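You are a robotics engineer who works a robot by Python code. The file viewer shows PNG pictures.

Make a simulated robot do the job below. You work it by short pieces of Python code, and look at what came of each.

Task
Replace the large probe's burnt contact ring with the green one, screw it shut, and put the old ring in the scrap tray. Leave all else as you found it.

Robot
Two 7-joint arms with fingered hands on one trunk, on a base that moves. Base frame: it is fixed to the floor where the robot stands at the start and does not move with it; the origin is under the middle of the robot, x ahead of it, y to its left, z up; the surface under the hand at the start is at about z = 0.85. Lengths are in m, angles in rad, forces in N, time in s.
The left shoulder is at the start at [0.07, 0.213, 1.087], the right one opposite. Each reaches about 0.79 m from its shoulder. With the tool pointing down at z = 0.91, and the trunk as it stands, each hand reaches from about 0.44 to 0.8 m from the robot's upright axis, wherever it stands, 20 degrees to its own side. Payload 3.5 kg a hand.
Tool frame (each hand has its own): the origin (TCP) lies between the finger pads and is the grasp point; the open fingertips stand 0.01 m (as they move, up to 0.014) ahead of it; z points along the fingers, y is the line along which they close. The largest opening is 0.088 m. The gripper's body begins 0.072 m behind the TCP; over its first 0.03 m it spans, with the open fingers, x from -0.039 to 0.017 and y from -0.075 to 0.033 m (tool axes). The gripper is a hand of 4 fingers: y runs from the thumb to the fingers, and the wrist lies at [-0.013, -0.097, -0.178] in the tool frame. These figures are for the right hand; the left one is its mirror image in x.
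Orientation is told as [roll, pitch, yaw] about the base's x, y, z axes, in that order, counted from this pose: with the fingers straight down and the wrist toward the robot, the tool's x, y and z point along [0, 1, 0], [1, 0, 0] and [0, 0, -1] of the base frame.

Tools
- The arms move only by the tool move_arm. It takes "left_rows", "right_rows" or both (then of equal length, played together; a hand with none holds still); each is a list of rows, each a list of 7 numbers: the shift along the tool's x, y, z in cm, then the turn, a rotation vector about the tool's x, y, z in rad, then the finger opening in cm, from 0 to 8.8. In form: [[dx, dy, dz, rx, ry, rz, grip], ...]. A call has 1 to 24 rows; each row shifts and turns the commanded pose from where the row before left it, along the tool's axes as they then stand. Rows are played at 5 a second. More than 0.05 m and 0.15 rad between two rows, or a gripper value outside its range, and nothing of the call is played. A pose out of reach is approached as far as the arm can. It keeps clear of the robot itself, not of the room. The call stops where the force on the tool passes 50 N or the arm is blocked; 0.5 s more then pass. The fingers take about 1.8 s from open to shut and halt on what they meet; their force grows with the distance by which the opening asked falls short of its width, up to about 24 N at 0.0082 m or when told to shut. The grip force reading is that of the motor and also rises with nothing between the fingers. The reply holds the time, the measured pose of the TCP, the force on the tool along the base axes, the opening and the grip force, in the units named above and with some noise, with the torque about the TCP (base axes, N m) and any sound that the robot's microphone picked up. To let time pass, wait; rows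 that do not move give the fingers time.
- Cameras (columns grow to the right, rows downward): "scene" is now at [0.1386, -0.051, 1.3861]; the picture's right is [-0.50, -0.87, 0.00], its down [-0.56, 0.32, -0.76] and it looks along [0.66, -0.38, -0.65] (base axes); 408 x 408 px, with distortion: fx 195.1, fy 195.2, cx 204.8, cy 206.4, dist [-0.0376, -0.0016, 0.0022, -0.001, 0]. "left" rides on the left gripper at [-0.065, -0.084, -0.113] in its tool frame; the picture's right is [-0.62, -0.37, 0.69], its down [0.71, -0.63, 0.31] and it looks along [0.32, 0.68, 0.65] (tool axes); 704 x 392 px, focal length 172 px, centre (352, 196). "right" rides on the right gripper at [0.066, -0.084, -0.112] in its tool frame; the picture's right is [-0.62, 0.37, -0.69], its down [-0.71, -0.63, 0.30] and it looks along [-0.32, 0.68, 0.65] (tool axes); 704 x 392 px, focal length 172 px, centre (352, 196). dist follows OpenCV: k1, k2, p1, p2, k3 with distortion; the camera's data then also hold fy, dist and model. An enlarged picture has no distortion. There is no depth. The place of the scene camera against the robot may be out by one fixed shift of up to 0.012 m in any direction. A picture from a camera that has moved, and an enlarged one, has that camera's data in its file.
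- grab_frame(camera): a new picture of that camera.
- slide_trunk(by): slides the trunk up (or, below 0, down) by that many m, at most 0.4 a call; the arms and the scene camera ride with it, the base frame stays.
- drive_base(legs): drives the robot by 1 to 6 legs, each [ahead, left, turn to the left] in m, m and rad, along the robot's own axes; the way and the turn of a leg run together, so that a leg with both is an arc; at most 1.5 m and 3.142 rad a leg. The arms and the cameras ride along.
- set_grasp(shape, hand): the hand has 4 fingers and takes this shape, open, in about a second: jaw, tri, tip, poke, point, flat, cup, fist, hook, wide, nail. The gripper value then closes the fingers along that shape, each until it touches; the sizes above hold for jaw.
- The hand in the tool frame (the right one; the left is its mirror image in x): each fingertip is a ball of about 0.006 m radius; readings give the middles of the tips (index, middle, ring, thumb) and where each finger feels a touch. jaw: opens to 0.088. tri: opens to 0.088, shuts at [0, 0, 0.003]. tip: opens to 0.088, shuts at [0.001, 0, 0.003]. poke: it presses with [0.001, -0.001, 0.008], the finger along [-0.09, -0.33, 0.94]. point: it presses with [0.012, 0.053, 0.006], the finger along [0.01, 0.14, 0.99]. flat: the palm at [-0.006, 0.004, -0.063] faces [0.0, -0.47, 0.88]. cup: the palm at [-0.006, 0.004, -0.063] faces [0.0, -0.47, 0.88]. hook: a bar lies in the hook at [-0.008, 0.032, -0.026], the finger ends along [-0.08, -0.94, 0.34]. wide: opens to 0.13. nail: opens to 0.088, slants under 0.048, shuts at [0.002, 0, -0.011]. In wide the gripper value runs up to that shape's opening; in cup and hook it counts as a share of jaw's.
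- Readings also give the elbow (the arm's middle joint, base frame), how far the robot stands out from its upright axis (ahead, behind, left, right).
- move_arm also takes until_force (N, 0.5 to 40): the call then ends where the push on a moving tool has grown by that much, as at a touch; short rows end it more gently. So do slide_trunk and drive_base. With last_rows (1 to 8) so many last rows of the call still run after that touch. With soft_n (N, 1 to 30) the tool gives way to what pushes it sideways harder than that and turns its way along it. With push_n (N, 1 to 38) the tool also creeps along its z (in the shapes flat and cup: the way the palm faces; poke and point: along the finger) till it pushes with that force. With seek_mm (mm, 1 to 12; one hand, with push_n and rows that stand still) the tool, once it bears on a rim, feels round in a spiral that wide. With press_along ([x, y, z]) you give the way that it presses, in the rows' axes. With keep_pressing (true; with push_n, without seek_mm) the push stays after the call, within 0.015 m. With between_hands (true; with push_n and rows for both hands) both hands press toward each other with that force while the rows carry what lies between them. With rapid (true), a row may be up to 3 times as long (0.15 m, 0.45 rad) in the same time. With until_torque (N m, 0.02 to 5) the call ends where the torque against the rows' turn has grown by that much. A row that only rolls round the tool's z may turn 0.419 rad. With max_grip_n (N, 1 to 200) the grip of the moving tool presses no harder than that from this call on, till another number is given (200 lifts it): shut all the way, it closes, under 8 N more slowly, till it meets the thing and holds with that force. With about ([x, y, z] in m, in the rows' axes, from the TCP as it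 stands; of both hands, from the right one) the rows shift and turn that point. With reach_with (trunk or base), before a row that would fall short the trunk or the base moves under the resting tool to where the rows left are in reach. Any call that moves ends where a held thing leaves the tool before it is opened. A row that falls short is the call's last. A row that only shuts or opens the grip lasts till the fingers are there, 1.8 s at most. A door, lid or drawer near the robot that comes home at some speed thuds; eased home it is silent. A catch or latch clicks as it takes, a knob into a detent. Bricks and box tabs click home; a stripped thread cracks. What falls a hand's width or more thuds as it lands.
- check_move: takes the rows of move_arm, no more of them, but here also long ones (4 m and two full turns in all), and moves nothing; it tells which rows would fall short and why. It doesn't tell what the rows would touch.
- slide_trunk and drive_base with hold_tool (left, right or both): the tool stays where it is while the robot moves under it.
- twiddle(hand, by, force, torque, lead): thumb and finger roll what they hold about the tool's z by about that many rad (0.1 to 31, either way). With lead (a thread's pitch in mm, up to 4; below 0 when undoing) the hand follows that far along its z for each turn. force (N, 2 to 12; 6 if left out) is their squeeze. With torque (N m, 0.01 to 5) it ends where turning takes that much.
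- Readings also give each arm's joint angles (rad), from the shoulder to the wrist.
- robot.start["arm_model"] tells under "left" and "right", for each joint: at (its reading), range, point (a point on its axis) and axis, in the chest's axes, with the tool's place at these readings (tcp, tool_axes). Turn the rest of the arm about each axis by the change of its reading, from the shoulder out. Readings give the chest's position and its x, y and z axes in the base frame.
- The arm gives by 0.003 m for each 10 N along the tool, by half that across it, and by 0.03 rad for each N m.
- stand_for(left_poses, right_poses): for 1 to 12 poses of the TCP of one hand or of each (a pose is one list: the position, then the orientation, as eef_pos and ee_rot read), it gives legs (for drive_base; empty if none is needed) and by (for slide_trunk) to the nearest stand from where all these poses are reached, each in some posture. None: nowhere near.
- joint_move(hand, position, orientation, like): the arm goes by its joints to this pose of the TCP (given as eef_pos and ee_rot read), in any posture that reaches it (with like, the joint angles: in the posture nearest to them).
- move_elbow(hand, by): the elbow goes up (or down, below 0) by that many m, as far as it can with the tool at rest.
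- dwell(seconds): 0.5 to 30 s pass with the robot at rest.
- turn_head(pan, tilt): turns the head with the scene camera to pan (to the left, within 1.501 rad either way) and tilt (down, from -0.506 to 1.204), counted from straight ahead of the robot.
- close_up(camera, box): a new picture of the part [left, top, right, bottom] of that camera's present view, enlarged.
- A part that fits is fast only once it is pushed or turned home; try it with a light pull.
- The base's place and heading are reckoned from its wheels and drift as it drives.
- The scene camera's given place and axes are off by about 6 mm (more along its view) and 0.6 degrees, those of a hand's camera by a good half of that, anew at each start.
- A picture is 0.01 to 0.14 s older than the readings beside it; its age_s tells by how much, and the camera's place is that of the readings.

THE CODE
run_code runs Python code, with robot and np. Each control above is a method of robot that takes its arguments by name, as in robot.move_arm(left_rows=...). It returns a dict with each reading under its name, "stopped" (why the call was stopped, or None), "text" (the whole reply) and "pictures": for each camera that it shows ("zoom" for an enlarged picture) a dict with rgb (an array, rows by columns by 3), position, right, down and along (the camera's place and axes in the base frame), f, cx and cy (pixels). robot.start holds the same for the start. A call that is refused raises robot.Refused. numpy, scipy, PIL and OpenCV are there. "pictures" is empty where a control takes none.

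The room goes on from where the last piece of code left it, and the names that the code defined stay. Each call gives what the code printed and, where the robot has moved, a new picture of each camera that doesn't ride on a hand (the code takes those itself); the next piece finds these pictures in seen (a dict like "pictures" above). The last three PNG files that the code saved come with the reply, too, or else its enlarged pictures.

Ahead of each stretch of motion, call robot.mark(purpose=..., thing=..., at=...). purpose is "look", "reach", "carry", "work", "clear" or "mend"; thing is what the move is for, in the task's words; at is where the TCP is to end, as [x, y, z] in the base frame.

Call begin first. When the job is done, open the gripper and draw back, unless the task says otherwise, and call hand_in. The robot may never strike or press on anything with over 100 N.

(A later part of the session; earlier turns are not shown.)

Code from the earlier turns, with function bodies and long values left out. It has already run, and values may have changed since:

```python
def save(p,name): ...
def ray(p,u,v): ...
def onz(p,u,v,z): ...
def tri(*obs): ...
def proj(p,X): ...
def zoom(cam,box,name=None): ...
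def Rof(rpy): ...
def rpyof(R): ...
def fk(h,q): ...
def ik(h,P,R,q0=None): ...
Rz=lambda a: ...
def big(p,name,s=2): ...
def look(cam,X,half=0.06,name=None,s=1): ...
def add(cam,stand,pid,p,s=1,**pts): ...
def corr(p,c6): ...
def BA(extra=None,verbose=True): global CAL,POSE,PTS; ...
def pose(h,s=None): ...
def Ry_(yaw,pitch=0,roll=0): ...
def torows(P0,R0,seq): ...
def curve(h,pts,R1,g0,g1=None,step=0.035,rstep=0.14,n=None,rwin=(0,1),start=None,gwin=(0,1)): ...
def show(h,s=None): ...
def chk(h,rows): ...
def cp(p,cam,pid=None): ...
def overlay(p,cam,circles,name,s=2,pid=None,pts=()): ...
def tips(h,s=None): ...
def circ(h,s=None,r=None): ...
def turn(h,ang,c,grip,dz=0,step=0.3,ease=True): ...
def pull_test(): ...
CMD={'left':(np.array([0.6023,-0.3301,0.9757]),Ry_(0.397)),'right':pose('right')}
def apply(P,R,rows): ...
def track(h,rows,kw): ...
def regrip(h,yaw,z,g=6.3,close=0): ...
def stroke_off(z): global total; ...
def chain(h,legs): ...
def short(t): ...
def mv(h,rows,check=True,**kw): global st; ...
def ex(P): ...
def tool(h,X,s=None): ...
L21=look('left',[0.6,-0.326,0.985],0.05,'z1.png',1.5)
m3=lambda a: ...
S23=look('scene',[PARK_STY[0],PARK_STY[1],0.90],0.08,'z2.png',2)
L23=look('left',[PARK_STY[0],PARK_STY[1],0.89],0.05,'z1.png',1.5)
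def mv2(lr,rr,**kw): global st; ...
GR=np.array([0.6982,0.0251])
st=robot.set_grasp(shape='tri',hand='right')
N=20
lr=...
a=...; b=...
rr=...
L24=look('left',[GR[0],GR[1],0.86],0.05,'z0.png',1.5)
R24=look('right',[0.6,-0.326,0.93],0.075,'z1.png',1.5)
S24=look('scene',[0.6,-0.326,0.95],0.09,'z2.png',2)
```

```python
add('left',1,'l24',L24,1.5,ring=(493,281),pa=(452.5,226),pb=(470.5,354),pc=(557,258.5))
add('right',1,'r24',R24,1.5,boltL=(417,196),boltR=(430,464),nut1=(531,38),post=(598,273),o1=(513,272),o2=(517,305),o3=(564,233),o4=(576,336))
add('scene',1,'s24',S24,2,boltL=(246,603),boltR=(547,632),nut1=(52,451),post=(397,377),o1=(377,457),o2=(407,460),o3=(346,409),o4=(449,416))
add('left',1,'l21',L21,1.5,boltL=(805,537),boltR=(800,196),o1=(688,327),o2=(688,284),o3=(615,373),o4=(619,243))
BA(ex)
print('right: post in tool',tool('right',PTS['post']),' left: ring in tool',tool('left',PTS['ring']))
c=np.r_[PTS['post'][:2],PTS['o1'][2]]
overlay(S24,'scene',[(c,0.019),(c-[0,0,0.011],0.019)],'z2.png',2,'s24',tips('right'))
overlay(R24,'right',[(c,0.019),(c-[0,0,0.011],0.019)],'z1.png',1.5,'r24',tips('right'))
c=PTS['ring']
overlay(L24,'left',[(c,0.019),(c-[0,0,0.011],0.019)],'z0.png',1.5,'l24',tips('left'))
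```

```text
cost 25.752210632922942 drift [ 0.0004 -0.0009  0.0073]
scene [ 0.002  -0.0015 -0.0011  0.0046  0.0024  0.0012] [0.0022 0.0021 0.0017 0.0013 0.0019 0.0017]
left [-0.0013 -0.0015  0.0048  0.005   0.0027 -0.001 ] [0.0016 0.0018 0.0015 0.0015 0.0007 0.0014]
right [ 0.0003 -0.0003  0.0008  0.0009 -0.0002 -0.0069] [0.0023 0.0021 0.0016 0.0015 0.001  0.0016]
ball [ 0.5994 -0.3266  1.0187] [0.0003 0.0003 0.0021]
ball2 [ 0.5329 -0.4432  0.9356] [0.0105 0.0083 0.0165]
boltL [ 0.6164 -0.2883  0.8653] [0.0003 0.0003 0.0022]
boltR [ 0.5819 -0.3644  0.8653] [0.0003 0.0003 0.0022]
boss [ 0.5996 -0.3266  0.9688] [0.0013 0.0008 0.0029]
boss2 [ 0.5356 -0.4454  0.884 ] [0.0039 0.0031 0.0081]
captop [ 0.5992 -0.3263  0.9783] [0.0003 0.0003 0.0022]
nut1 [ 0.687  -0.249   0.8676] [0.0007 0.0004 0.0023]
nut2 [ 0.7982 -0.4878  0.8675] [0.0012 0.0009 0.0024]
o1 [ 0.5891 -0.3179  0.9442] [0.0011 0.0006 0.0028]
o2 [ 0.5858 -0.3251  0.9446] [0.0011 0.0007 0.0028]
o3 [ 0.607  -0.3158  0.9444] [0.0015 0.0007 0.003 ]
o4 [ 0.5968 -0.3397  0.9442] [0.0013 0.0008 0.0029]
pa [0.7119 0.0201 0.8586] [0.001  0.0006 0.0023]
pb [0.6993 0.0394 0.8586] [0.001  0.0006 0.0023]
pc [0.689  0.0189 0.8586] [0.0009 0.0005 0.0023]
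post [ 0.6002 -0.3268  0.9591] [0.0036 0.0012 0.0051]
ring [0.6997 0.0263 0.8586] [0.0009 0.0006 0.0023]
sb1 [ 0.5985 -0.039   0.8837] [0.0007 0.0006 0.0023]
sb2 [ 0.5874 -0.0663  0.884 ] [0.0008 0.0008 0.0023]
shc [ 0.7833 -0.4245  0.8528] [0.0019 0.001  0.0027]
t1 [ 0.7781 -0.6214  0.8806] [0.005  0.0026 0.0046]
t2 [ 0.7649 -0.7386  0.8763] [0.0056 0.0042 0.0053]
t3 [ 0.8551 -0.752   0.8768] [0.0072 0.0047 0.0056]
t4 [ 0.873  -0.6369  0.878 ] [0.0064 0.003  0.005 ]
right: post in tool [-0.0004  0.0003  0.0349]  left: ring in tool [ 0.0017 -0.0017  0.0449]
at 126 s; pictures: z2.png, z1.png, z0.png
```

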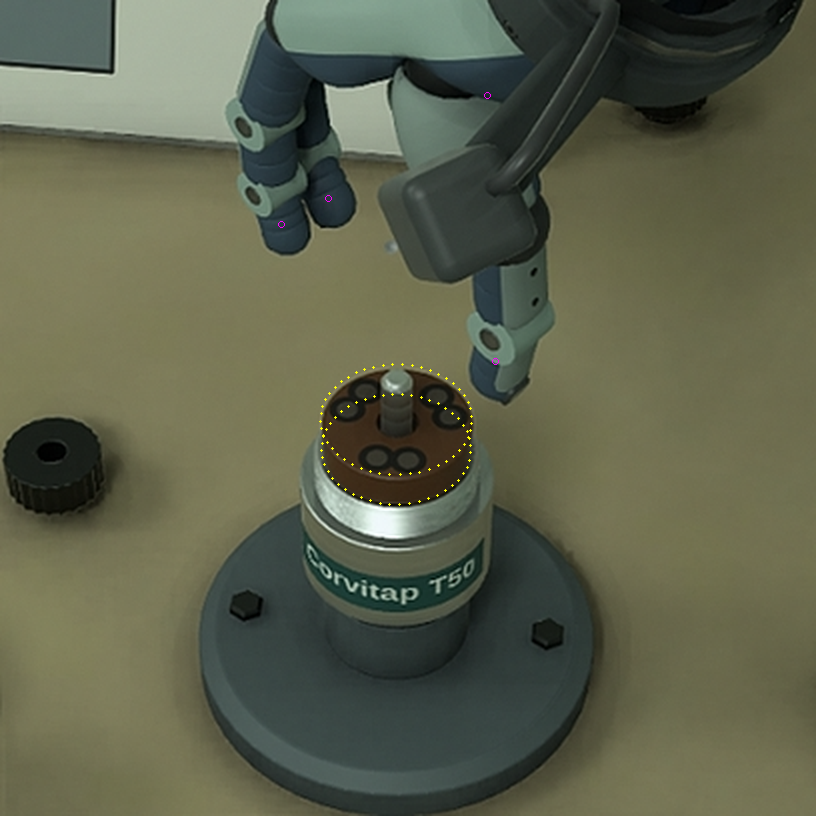

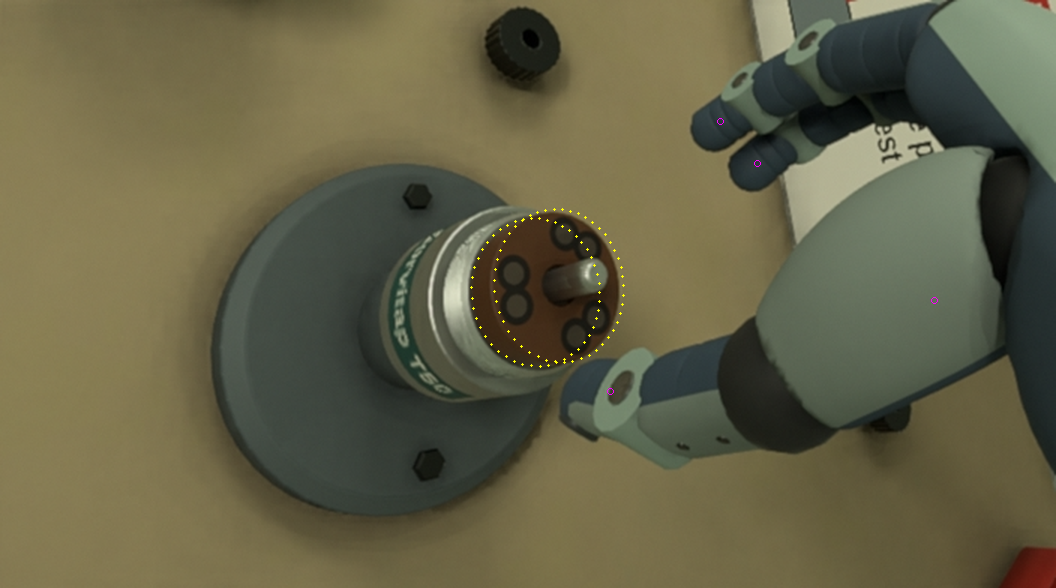

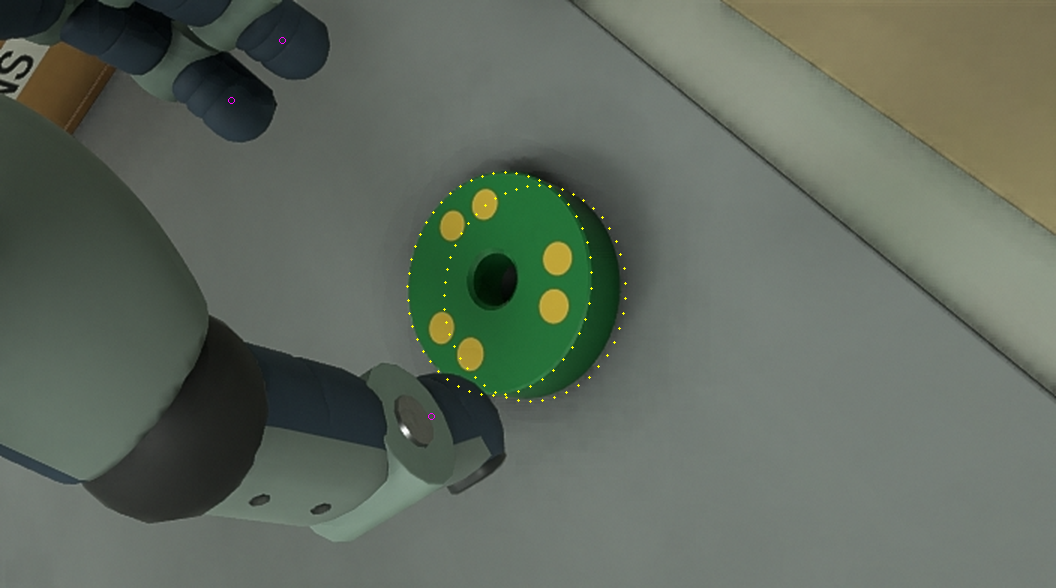

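```python
GR=PTS['ring'][:2].copy();AXS=np.array([0.5993,-0.3264])
lr=curve('left',[[GR[0]-0.001,GR[1]+0.0005,0.8605]],Ry_(-0.55),5.6,5.0,start=CMD['left'],n=5)
rr=curve('right',[[AXS[0],AXS[1],0.9445]],Ry_(0.4),5.6,5.2,start=CMD['right'],n=5)
mv2(lr,rr,until_force=4)
print(tool('left',np.r_[GR,0.8536]),st['left_fingertips']);print(tool('right',np.r_[AXS,0.9393]),st['right_fingertips'])
L25=look('left',[GR[0],GR[1],0.86],0.045,'z0.png',1.5)
R25=look('right',[0.6,-0.326,0.94],0.045,'z1.png',1.5)
S25=look('scene',[0.6,-0.326,0.95],0.06,'z2.png',2)
```

```text
t 128.3 stopped None | left [0.7003 0.0259 0.8605] [-0.005  0.    -0.552] F [-0.2, 0.8, -0.5] T [0.01, 0.04, -0.03] w 0.0501 ff 0.1
  > left joints allow a turn about the tool's z of: [3.665, -2.618]
  > right joints allow a turn about the tool's z of: [0.175, -1.222]
   meas-cmd mm [ 1.6182 -0.8606  0.    ] [-0.0043  0.0026 -0.002 ]
t 128.3 stopped None | right [ 0.6002 -0.3259  0.9455] [0.003 0.002 0.397] F [0.8, 0.0, 0.0] T [0.0, -0.02, 0.02] w 0.0537 ff 0.1
  > left joints allow a turn about the tool's z of: [3.665, -2.618]
  > right joints allow a turn about the tool's z of: [0.175, -1.222]
   meas-cmd mm [0.9 0.5 1. ] [ 0.002  0.003 -0.003]
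[ 0.     -0.0007  0.0069] [[-0.0076, 0.0316, 0.0032], [0.0068, 0.0319, 0.0033], [0.021, -0.0061, -0.0473], [0.0004, -0.0319, 0.0021]]
[-0.0001 -0.001   0.0062] [[0.0066, 0.0317, 0.0038], [-0.0073, 0.0319, 0.0031], [-0.0205, -0.0046, -0.0465], [0.0004, -0.0322, 0.003]]
at 128 s; pictures: scene, z0.png, z1.png, z2.png
```

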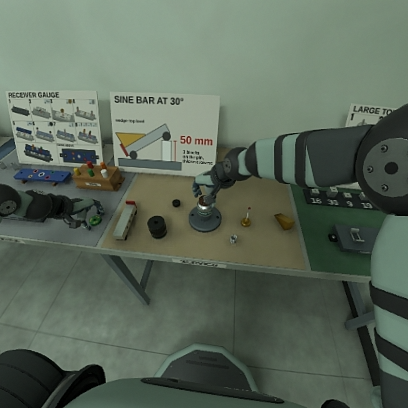

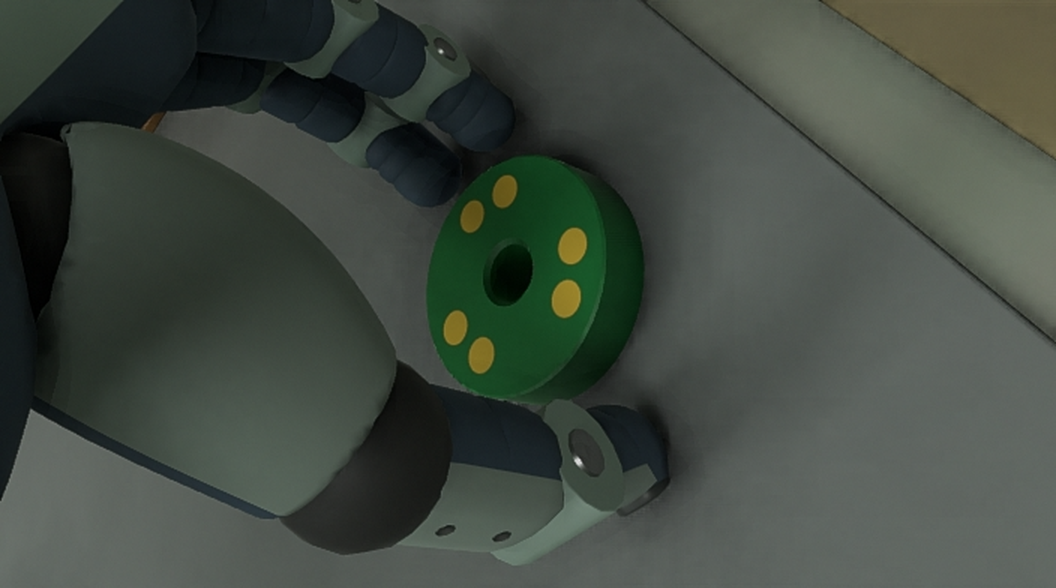

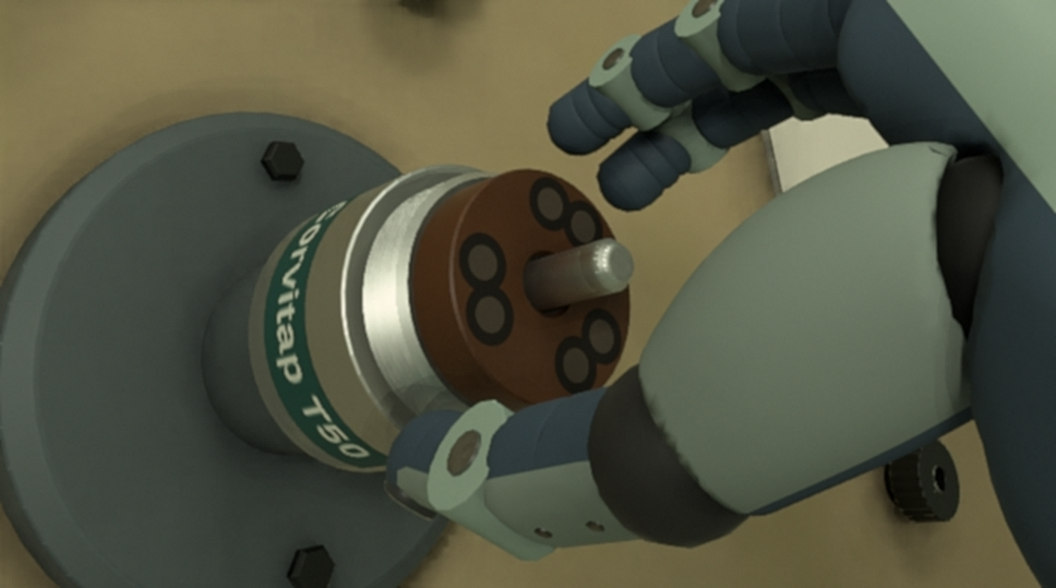

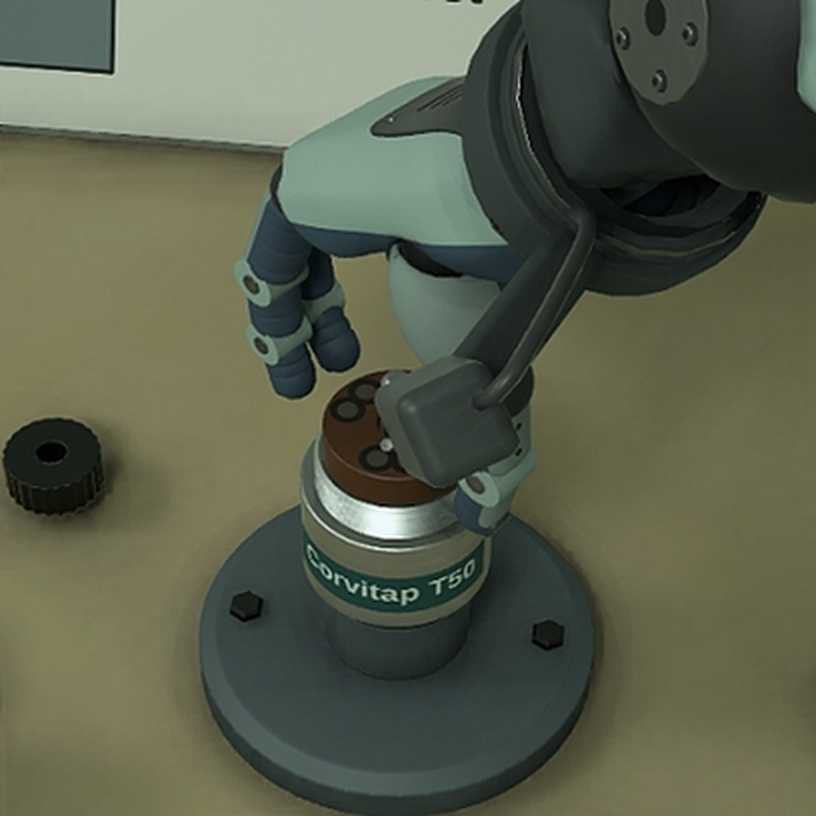

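```python
mv2([[0,-0.03,0.11,0,0,0,4.6],[0,0,0.11,0,0,0,4.6]],[[0,-0.05,0.13,0,0,0,4.8],[0,0,0.13,0,0,0,4.8]],until_force=2.5)
mv2([[0,0,0,0,0,0,0]]*3,[[0,0,0,0,0,0,0]]*3,max_grip_n=14)
print(circ('left'),circ('right'))
L26=look('left',[GR[0],GR[1],0.86],0.045,'z0.png',1.5)
R26=look('right',[0.6,-0.326,0.94],0.045,'z1.png',1.5);st26=st
```

```text
t 129.2 stopped None | left [0.6991 0.0249 0.8599] [-0.005 -0.002 -0.552] F [1.1, -1.0, 2.9] T [0.0, 0.01, -0.01] w 0.0459 ff 0.1
  > left_touch: [-, [0.0113, 0.0291, 0.0098], -, [-0.0032, -0.0319, 0.0098]]
  > left joints allow a turn about the tool's z of: [3.665, -2.618]
  > right joints allow a turn about the tool's z of: [0.175, -1.222]
   meas-cmd mm [ 0.674  -2.0174  1.6   ] [-0.0053  0.0009 -0.002 ]
t 129.2 stopped None | right [ 0.6006 -0.3255  0.9423] [0.003 0.    0.397] F [0.1, -0.1, -0.4] T [-0.02, 0.02, 0.03] w 0.0476 ff 0.1
  > left_touch: [-, [0.0113, 0.0291, 0.0098], -, [-0.0032, -0.0319, 0.0098]]
  > left joints allow a turn about the tool's z of: [3.665, -2.618]
  > right joints allow a turn about the tool's z of: [0.175, -1.222]
   meas-cmd mm [1.7605 1.0947 0.4   ] [ 0.0028  0.0012 -0.003 ]
t 131.1 stopped None | left [0.6996 0.0258 0.8583] [-0.007  0.    -0.552] F [0.1, 0.6, 3.8] T [0.01, 0.02, 0.04] w 0.0296 ff 14.0
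  > left_mean force: [-0.72, 0.18, 3.7]
  > left_touch: [[-0.0051, 0.0164, 0.0042], [0.0067, 0.0159, 0.0026], -, [-0.001, -0.0205, 0.0039]]
  > right_mean force: [0.85, 0.49, 0.15]
  > right_touch: [[0.0067, 0.0181, 0.0042], [-0.0053, 0.0195, 0.006], -, [0.0002, -0.0181, 0.0016]]
  > left joints allow a turn about the tool's z of: [3.665, -2.618]
  > right joints allow a turn about the tool's z of: [0.175, -1.222]
   meas-cmd mm [ 1.174  -1.1174 -0.    ] [-0.006   0.0037 -0.002 ]
t 131.1 stopped None | right [ 0.6008 -0.3251  0.9424] [0.003 0.    0.397] F [2.2, 0.3, 0.4] T [0.02, 0.0, -0.02] w 0.0301 ff 14.1
  > left_mean force: [-0.72, 0.18, 3.7]
  > left_touch: [[-0.0051, 0.0164, 0.0042], [0.0067, 0.0159, 0.0026], -, [-0.001, -0.0205, 0.0039]]
  > right_mean force: [0.85, 0.49, 0.15]
  > right_touch: [[0.0067, 0.0181, 0.0042], [-0.0053, 0.0195, 0.006], -, [0.0002, -0.0181, 0.0016]]
  > left joints allow a turn about the tool's z of: [3.665, -2.618]
  > right joints allow a turn about the tool's z of: [0.175, -1.222]
   meas-cmd mm [1.9605 1.4947 0.5   ] [ 0.0028  0.0012 -0.003 ]
(array([ 0.    , -0.0017,  0.0188]), array([0.6982, 0.0267, 0.8547])) (array([-0.0014,  0.0009,  0.019 ]), array([ 0.6021, -0.326 ,  0.9385]))
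at 131 s; pictures: scene, z0.png, z1.png
```

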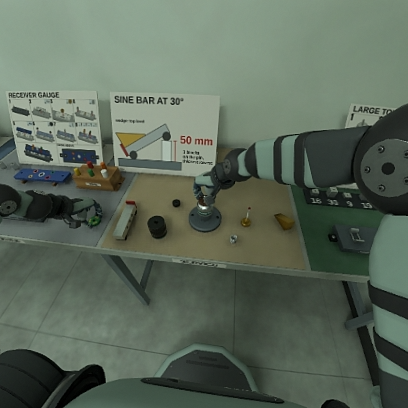

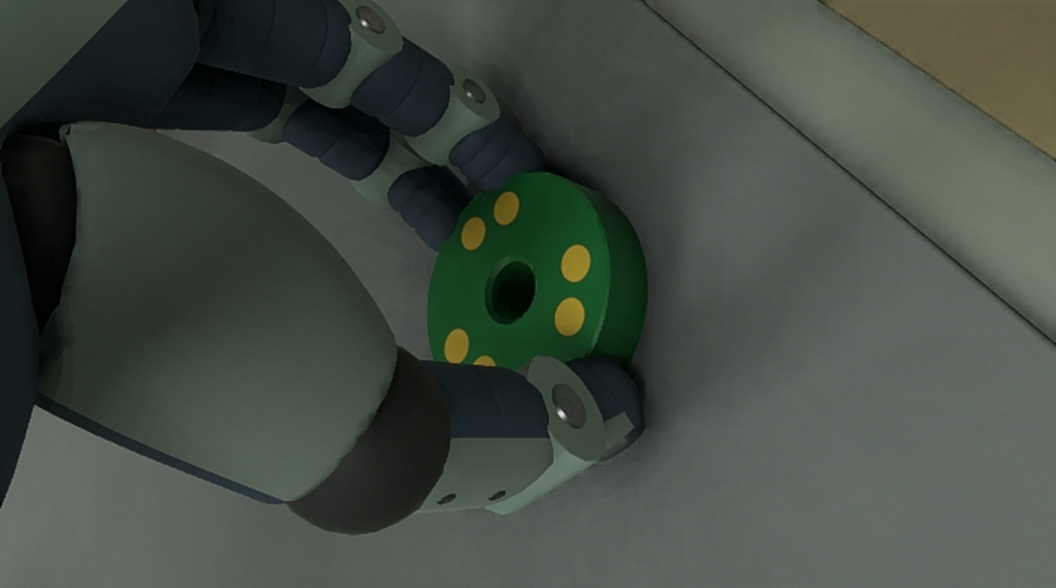

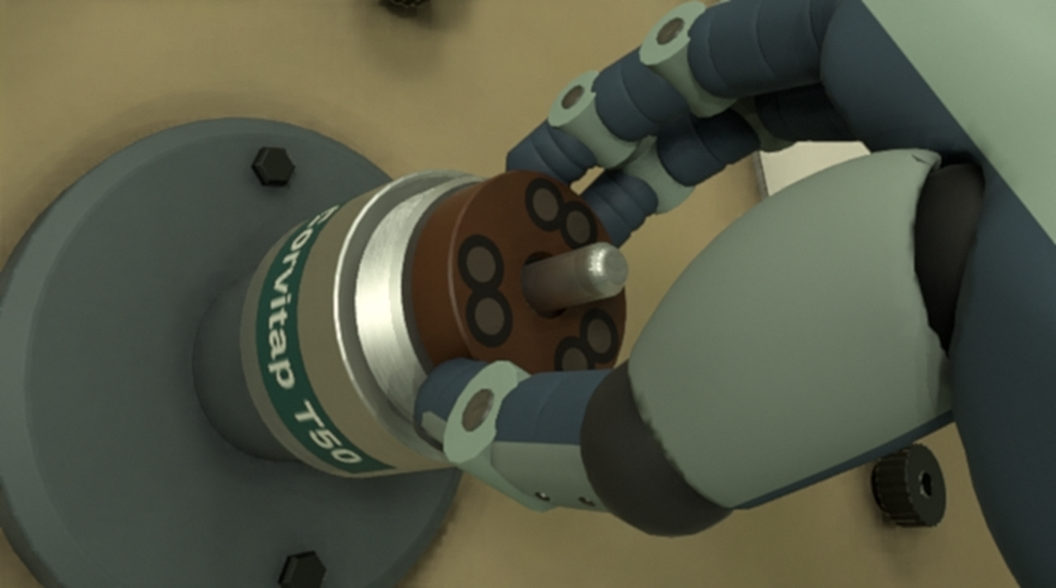

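```python
robot.mark(purpose='carry',thing='burnt contact ring off the post (right hand), green ring (left hand)',at=[0.5993,-0.3264,0.98])
r=[[0,0,-0.3,0,0,0,0]]+[[0,0,-0.7,0,0,0,0]]*5
mv2(r,r,until_force=7)
L27=look('left',pose('left')[0],0.045,'z0.png',1.5)
R27=look('right',[0.6,-0.326,0.96],0.055,'z1.png',1.5)
S27=look('scene',[0.6,-0.326,0.95],0.06,'z2.png',2);st27=st
```

```text
t 133.2 stopped None | left [0.7012 0.0255 0.8972] [-0.005 -0.002 -0.552] F [0.5, -1.2, 0.1] T [0.02, 0.0, -0.01] w 0.0298 ff 9.6
  > left_touch: [[-0.0056, 0.015, 0.0032], [0.0072, 0.0153, 0.003], -, [0.0005, -0.0202, 0.0016]]
  > right_touch: [[0.0064, 0.018, 0.0024], [-0.0046, 0.0182, 0.0029], -, [0.0003, -0.0182, 0.0017]]
  > left joints allow a turn about the tool's z of: [3.665, -2.618]
  > right joints allow a turn about the tool's z of: [0.349, -1.222]
   meas-cmd mm [ 2.774  -1.4174  0.9   ] [-0.0053  0.0009 -0.002 ]
t 133.2 stopped None | right [ 0.6004 -0.3261  0.9802] [0.003 0.    0.397] F [-0.7, -0.1, 0.3] T [0.01, -0.04, -0.01] w 0.0297 ff 14.1
  > left_touch: [[-0.0056, 0.015, 0.0032], [0.0072, 0.0153, 0.003], -, [0.0005, -0.0202, 0.0016]]
  > right_touch: [[0.0064, 0.018, 0.0024], [-0.0046, 0.0182, 0.0029], -, [0.0003, -0.0182, 0.0017]]
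  > left joints allow a turn about the tool's z of: [3.665, -2.618]
  > right joints allow a turn about the tool's z of: [0.349, -1.222]
   meas-cmd mm [1.5605 0.4947 0.3   ] [ 0.0028  0.0012 -0.003 ]
at 133 s; pictures: scene, z0.png, z1.png, z2.png
```

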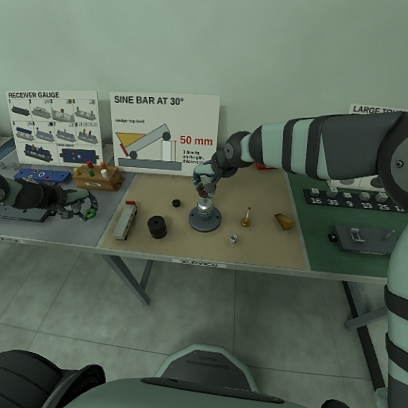

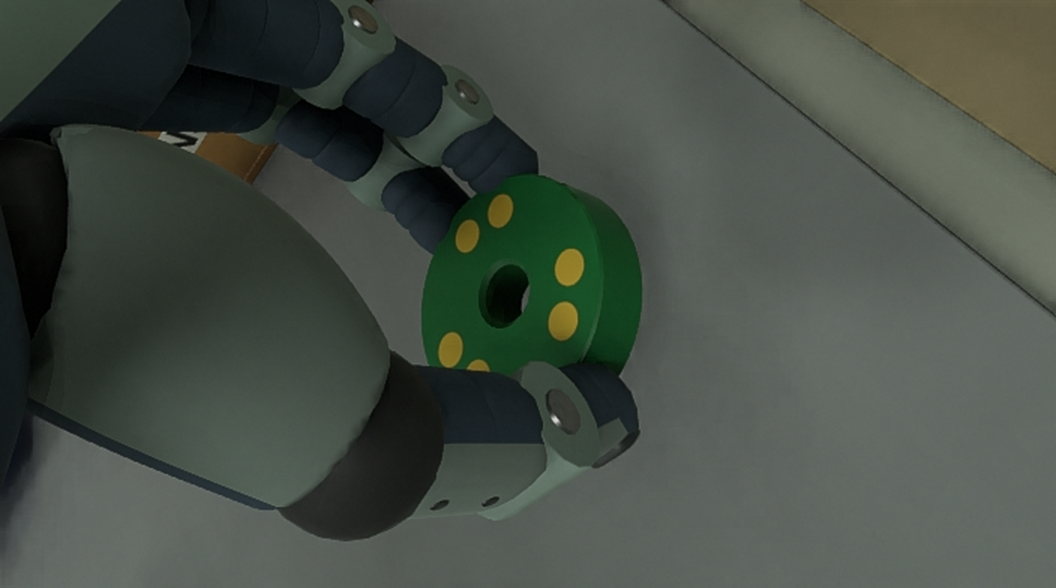

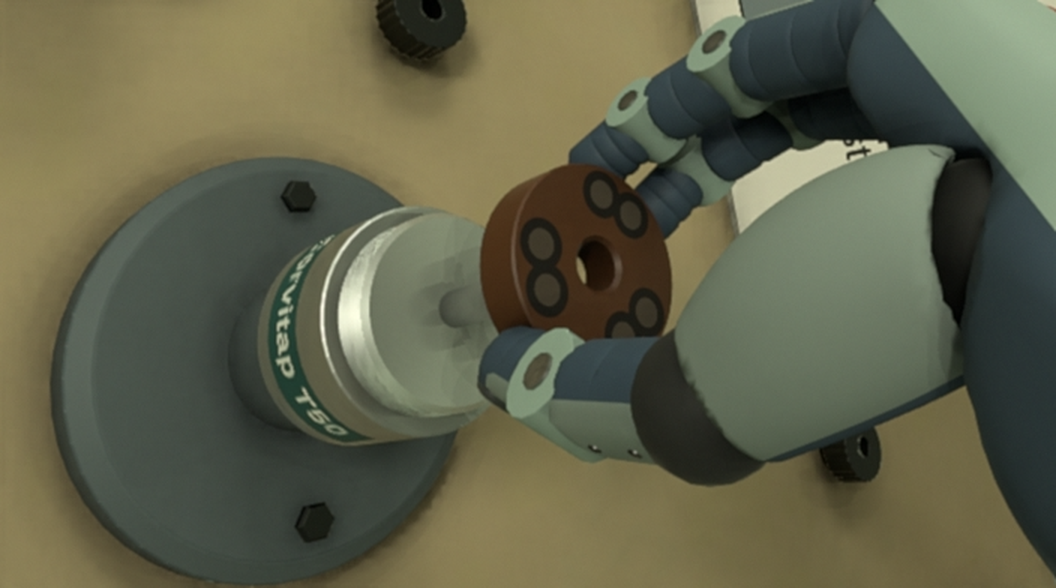

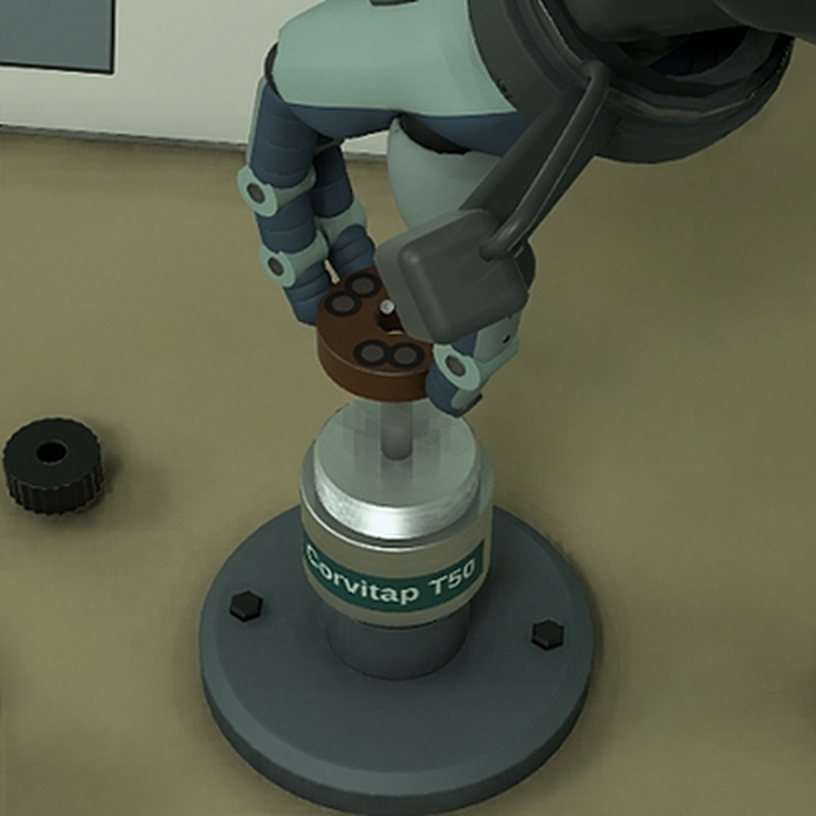

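```python
def ring_in_tool(p,cam,h,pads,zt,s=1.5,stt=None):
    q=cp(p,cam);P,R=pose(h,stt);out=[]
    for u,v in pads:
        o,d=ray(q,u/s,v/s);o=R.T@(o-P);d=R.T@d;out.append(o+d*(zt-o[2])/d[2])
    return np.array(out)
print(ring_in_tool(L27,'left','left',[(504,296)],-0.0003))
cg=np.array([0.0,-0.0025,0])
yawp=-1.24
T=np.r_[AXS,0.978]-Ry_(yawp)@cg
robot.mark(purpose='carry',thing='green contact ring',at=[float(T[0]),float(T[1]),0.944])
N=18
lr=curve('left',[[0.70,0.02,1.0],[0.66,-0.12,1.03],[T[0],T[1]+0.01,1.04],T],Ry_(yawp),0,start=CMD['left'],n=N)
P,R=CMD['right']
rr=curve('right',[[P[0],P[1]-0.01,1.02],[0.56,-0.5,1.03],[0.53,-0.66,1.0]],Ry_(0.9),0,start=CMD['right'],n=12)+[[0,0,0,0,0,0,0]]*(N-12)
print(np.linalg.norm(np.array(lr)[:,:3],axis=1).max(),np.linalg.norm(np.array(rr)[:,:3],axis=1).max())
mv2(lr,rr)
L28=look('left',[0.6,-0.326,0.96],0.045,'z0.png',1.5)
R28=look('right',[0.6,-0.326,0.96],0.055,'z1.png',1.5)
S28=look('scene',[0.6,-0.326,0.95],0.06,'z2.png',2);st28=st
```

```text
[[ 0.0005 -0.0041 -0.0003]]
2.632768380215415 3.320692484532797
t 138.0 stopped None | left [ 0.6004 -0.3289  0.9797] [-0.004  0.001 -1.242] F [0.5, 0.7, 0.4] T [-0.01, 0.0, -0.01] w 0.0298 ff 9.6
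  > left_touch: [[-0.0063, 0.0156, 0.0028], [0.0075, 0.0163, 0.0026], -, [0.0002, -0.0202, 0.0019]]
  > right_touch: [[0.0062, 0.0179, 0.0032], [-0.0059, 0.0183, 0.0032], -, [0.0012, -0.0178, 0.002]]
  > left joints allow a turn about the tool's z of: [1.92, -1.745]
  > right joints allow a turn about the tool's z of: [3.316, 0.0]
   meas-cmd mm [ 0.288  -0.1355  1.7   ] [-0.0003  0.0041 -0.002 ]
t 138.0 stopped None | right [ 0.5299 -0.6586  0.9995] [-0.001  0.001  0.893] F [0.3, 1.1, -0.2] T [0.03, -0.01, 0.01] w 0.0294 ff 13.3
  > left_touch: [[-0.0063, 0.0156, 0.0028], [0.0075, 0.0163, 0.0026], -, [0.0002, -0.0202, 0.0019]]
  > right_touch: [[0.0062, 0.0179, 0.0032], [-0.0059, 0.0183, 0.0032], -, [0.0012, -0.0178, 0.002]]
  > left joints allow a turn about the tool's z of: [1.92, -1.745]
  > right joints allow a turn about the tool's z of: [3.316, 0.0]
   meas-cmd mm [-0.1  1.4 -0.5] [-0.0014 -0.0002 -0.007 ]
at 138 s; pictures: scene, z0.png, z1.png, z2.png
```

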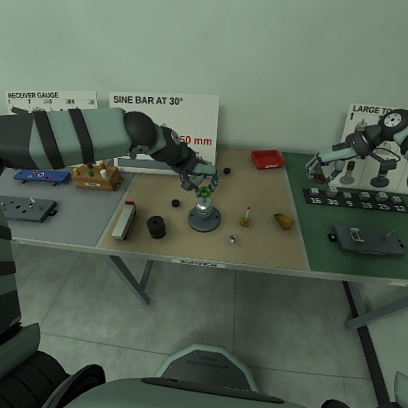

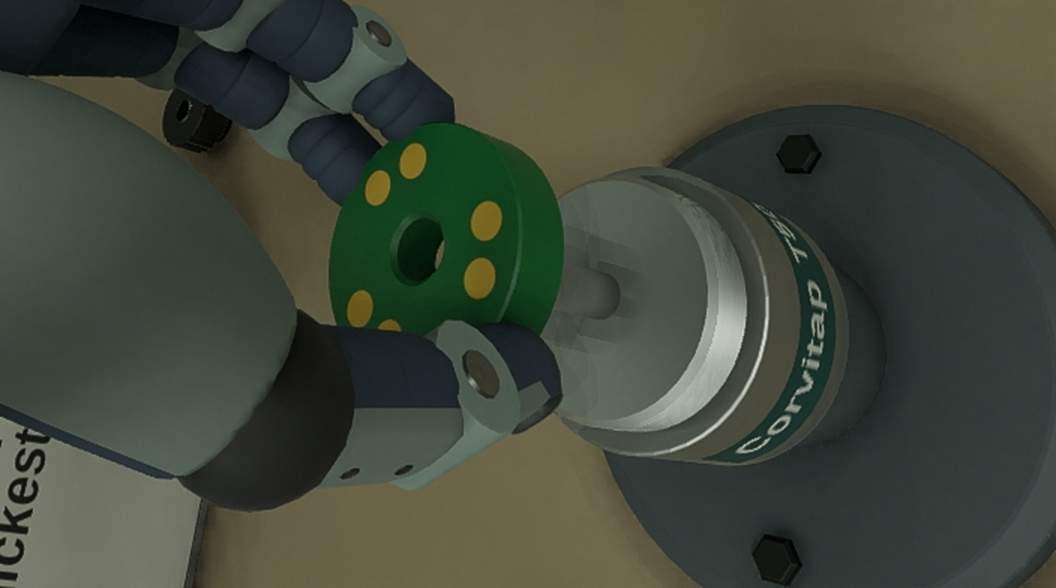

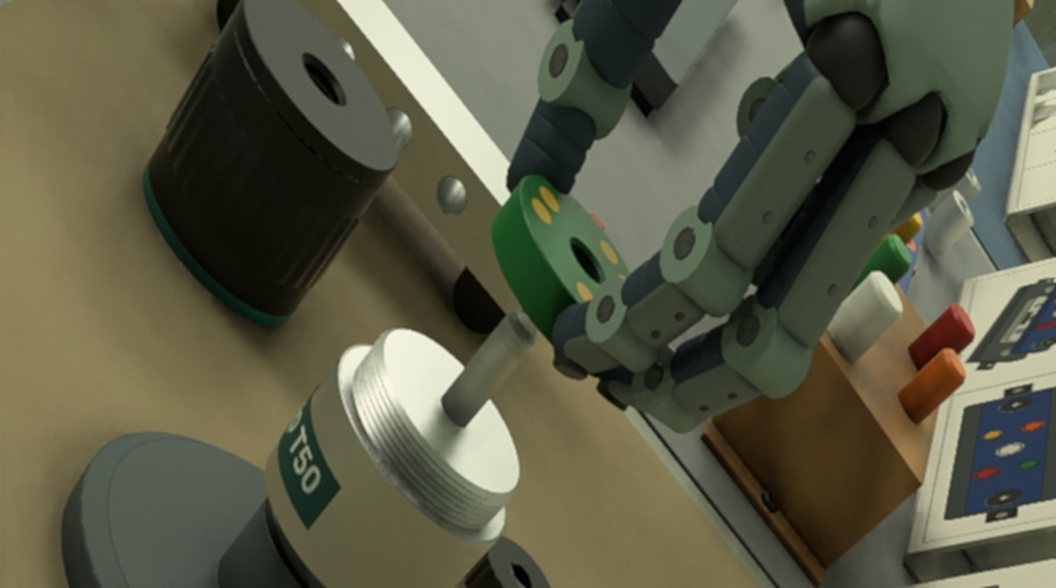

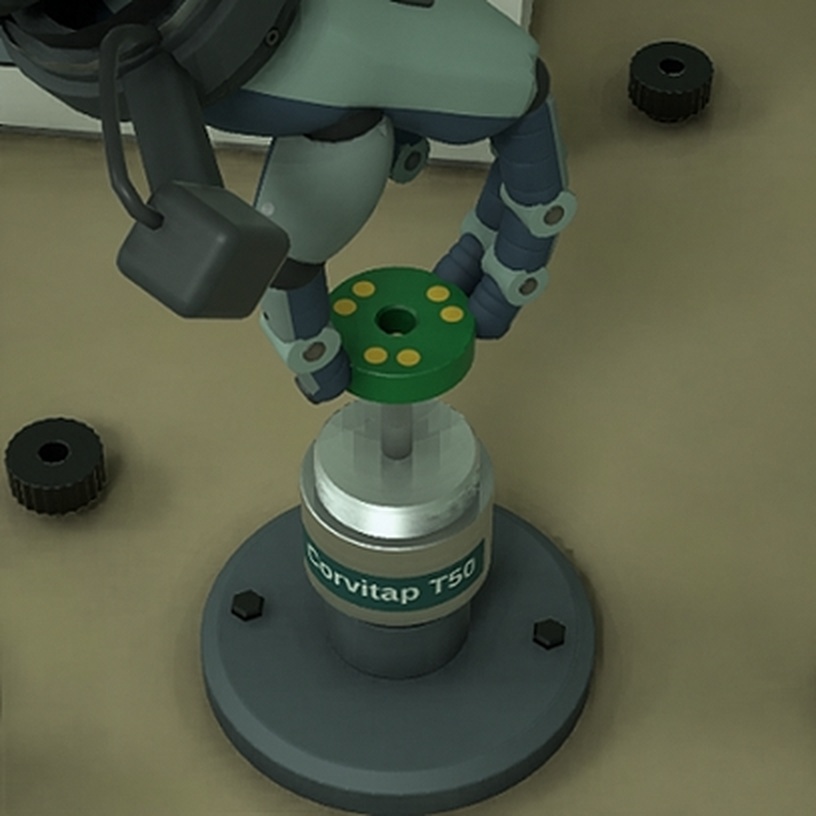

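```python
R28b=look('right',[0.6,-0.326,0.88],0.09,'z1.png',1.5)
add('left',1,'l28',L28,1.5,boltL=(776,558),boltR=(798,153),nut2=(184,110),gh=(416,249.5),g1=(479.5,278),g2=(486.5,220),g3=(413,160.5),g4=(377.5,188),g5=(359.5,309))
add('scene',1,'s28',S28,2,boltL=(247,603),boltR=(549,632),nut1=(54,451),nut2=(672,66),gh=(396,320),g1=(375,355),g2=(408,357.5),g3=(451,314),g4=(438,293.5),g5=(363,289),pbase=(397.5,448))
add('right',1,'r28',R28,1.5,gh=(586,260),g1=(549,199),g2=(541,210),g5=(609,252),post=(526,324),pbase=(456,411))
```

```text
at 138 s; pictures: z1.png
```

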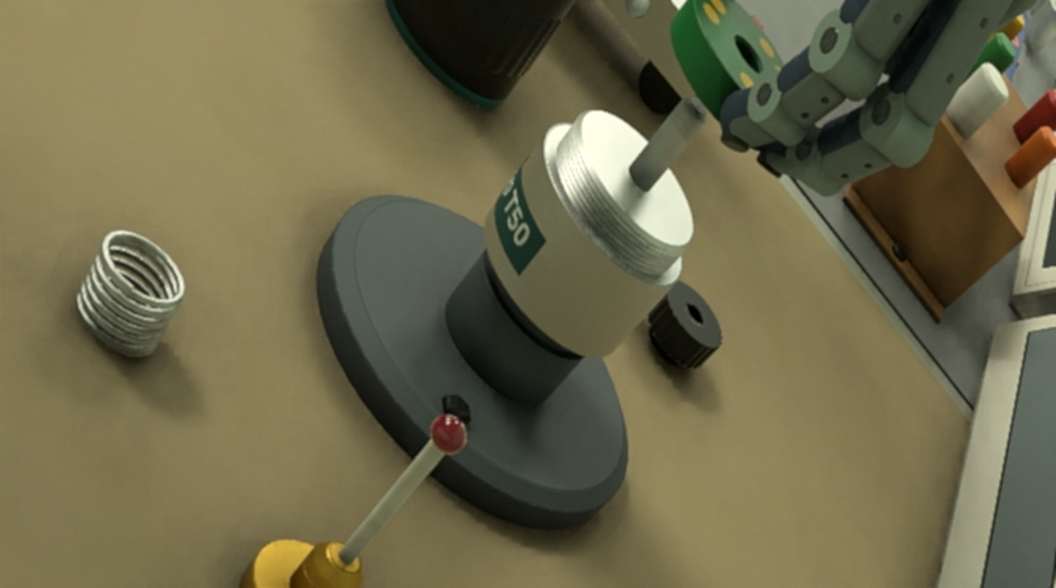

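```python
add('right',1,'r28',R28b,1.5,boltR=(458,406),nut1=(695,314),ball2=(449,434),boss2=(345,556))
BA(ex,False)
for n in('gh','post','pbase','ball','captop','ball2','boss2'):print(n,PTS[n])
G=np.array([PTS[k] for k in('g1','g2','g3','g4','g5','gh')]);nrm=np.linalg.svd(G-G.mean(0))[2][2];nrm*=np.sign(nrm[2]);print('normal',nrm)
print('hole bottom',PTS['gh']-0.01*nrm,'in tool',tool('left',PTS['gh']))
c=PTS['gh']
overlay(R28,'right',[(c,0.019),(c-[0,0,0.01],0.019),(PTS['pbase'],0.004),(PTS['pbase'],0.021)],'z1.png',1.5,'r28',[np.r_[c[:2],z] for z in(0.935,0.945,0.955,0.96,0.97)])
overlay(S28,'scene',[(c,0.019),(c-[0,0,0.01],0.019),(PTS['pbase'],0.004),(PTS['pbase'],0.021)],'z2.png',2,'s28',[np.r_[c[:2],z] for z in(0.935,0.945)])
```

```text
gh [ 0.6005 -0.3265  0.9785]
post [ 0.5993 -0.3264  0.9603]
pbase [ 0.5994 -0.3263  0.9349]
ball [ 0.5994 -0.3265  1.019 ]
captop [ 0.5992 -0.3262  0.9786]
ball2 [ 0.5414 -0.4493  0.9243]
boss2 [ 0.5411 -0.449   0.8753]
normal [-0.1238 -0.1028  0.987 ]
hole bottom [ 0.6017 -0.3255  0.9687] in tool [ 0.0009 -0.0022  0.0012]
at 138 s; pictures: z1.png, z2.png
```

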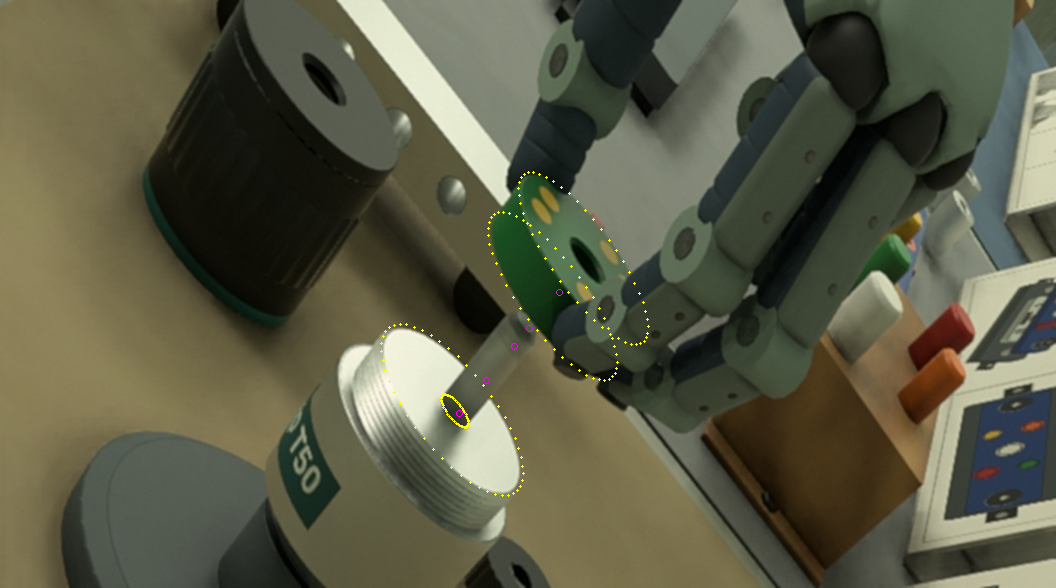

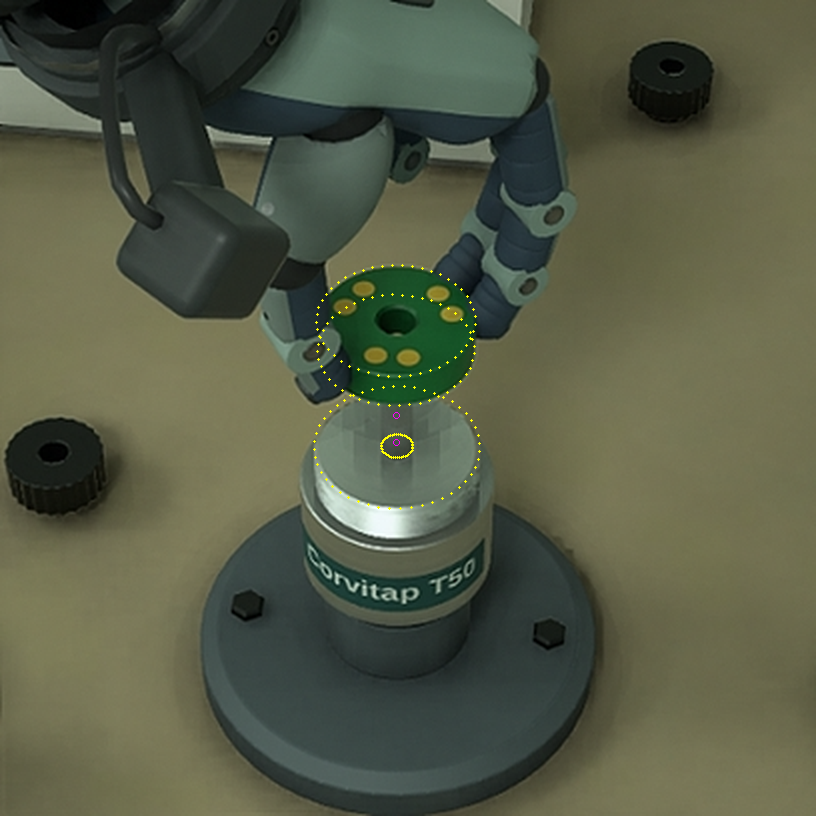

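```python
R=CMD['left'][1];d=R.T@np.array([-0.0012,0.0001,0])*100
mv('left',[[float(d[0]),float(d[1]),0.3,0,0,0,0]]+[[0,0,0.35,0,0,0,0]]*11,until_force=4)
L29=look('left',[0.6,-0.326,0.945],0.045,'z0.png',1.5)
R29=look('right',[0.6,-0.326,0.945],0.055,'z1.png',1.5)
S29=look('scene',[0.6,-0.326,0.95],0.06,'z2.png',2)
```

```text
t 141.0 stopped stopped in row 12 (left hand): the force on the tool changed by as much as was asked; the commanded pose now lies on the row's line, as far along as the tool got | left [ 0.6003 -0.3286  0.9446] [-0.004  0.001 -1.242] F [-1.1, 0.5, 1.5] T [-0.02, -0.01, -0.02] w 0.0286 ff 12.0
  > left_touch: [[-0.007, 0.0148, 0.0045], [0.0077, 0.0155, 0.0034], -, [0.0003, -0.0192, 0.0034]]
  > right_touch: [[0.0056, 0.0181, 0.0034], [-0.0063, 0.0184, 0.0031], -, [0.0007, -0.0177, 0.0029]]
  > left joints allow a turn about the tool's z of: [2.094, -1.745]
  > stopped in row 12 (left hand): the force on the tool changed by as much as was asked; the commanded pose now lies on the row's line, as far along as the tool got
   meas-cmd mm [0. 0. 0.] [0. 0. 0.]
at 141 s; pictures: scene, z0.png, z1.png, z2.png
```

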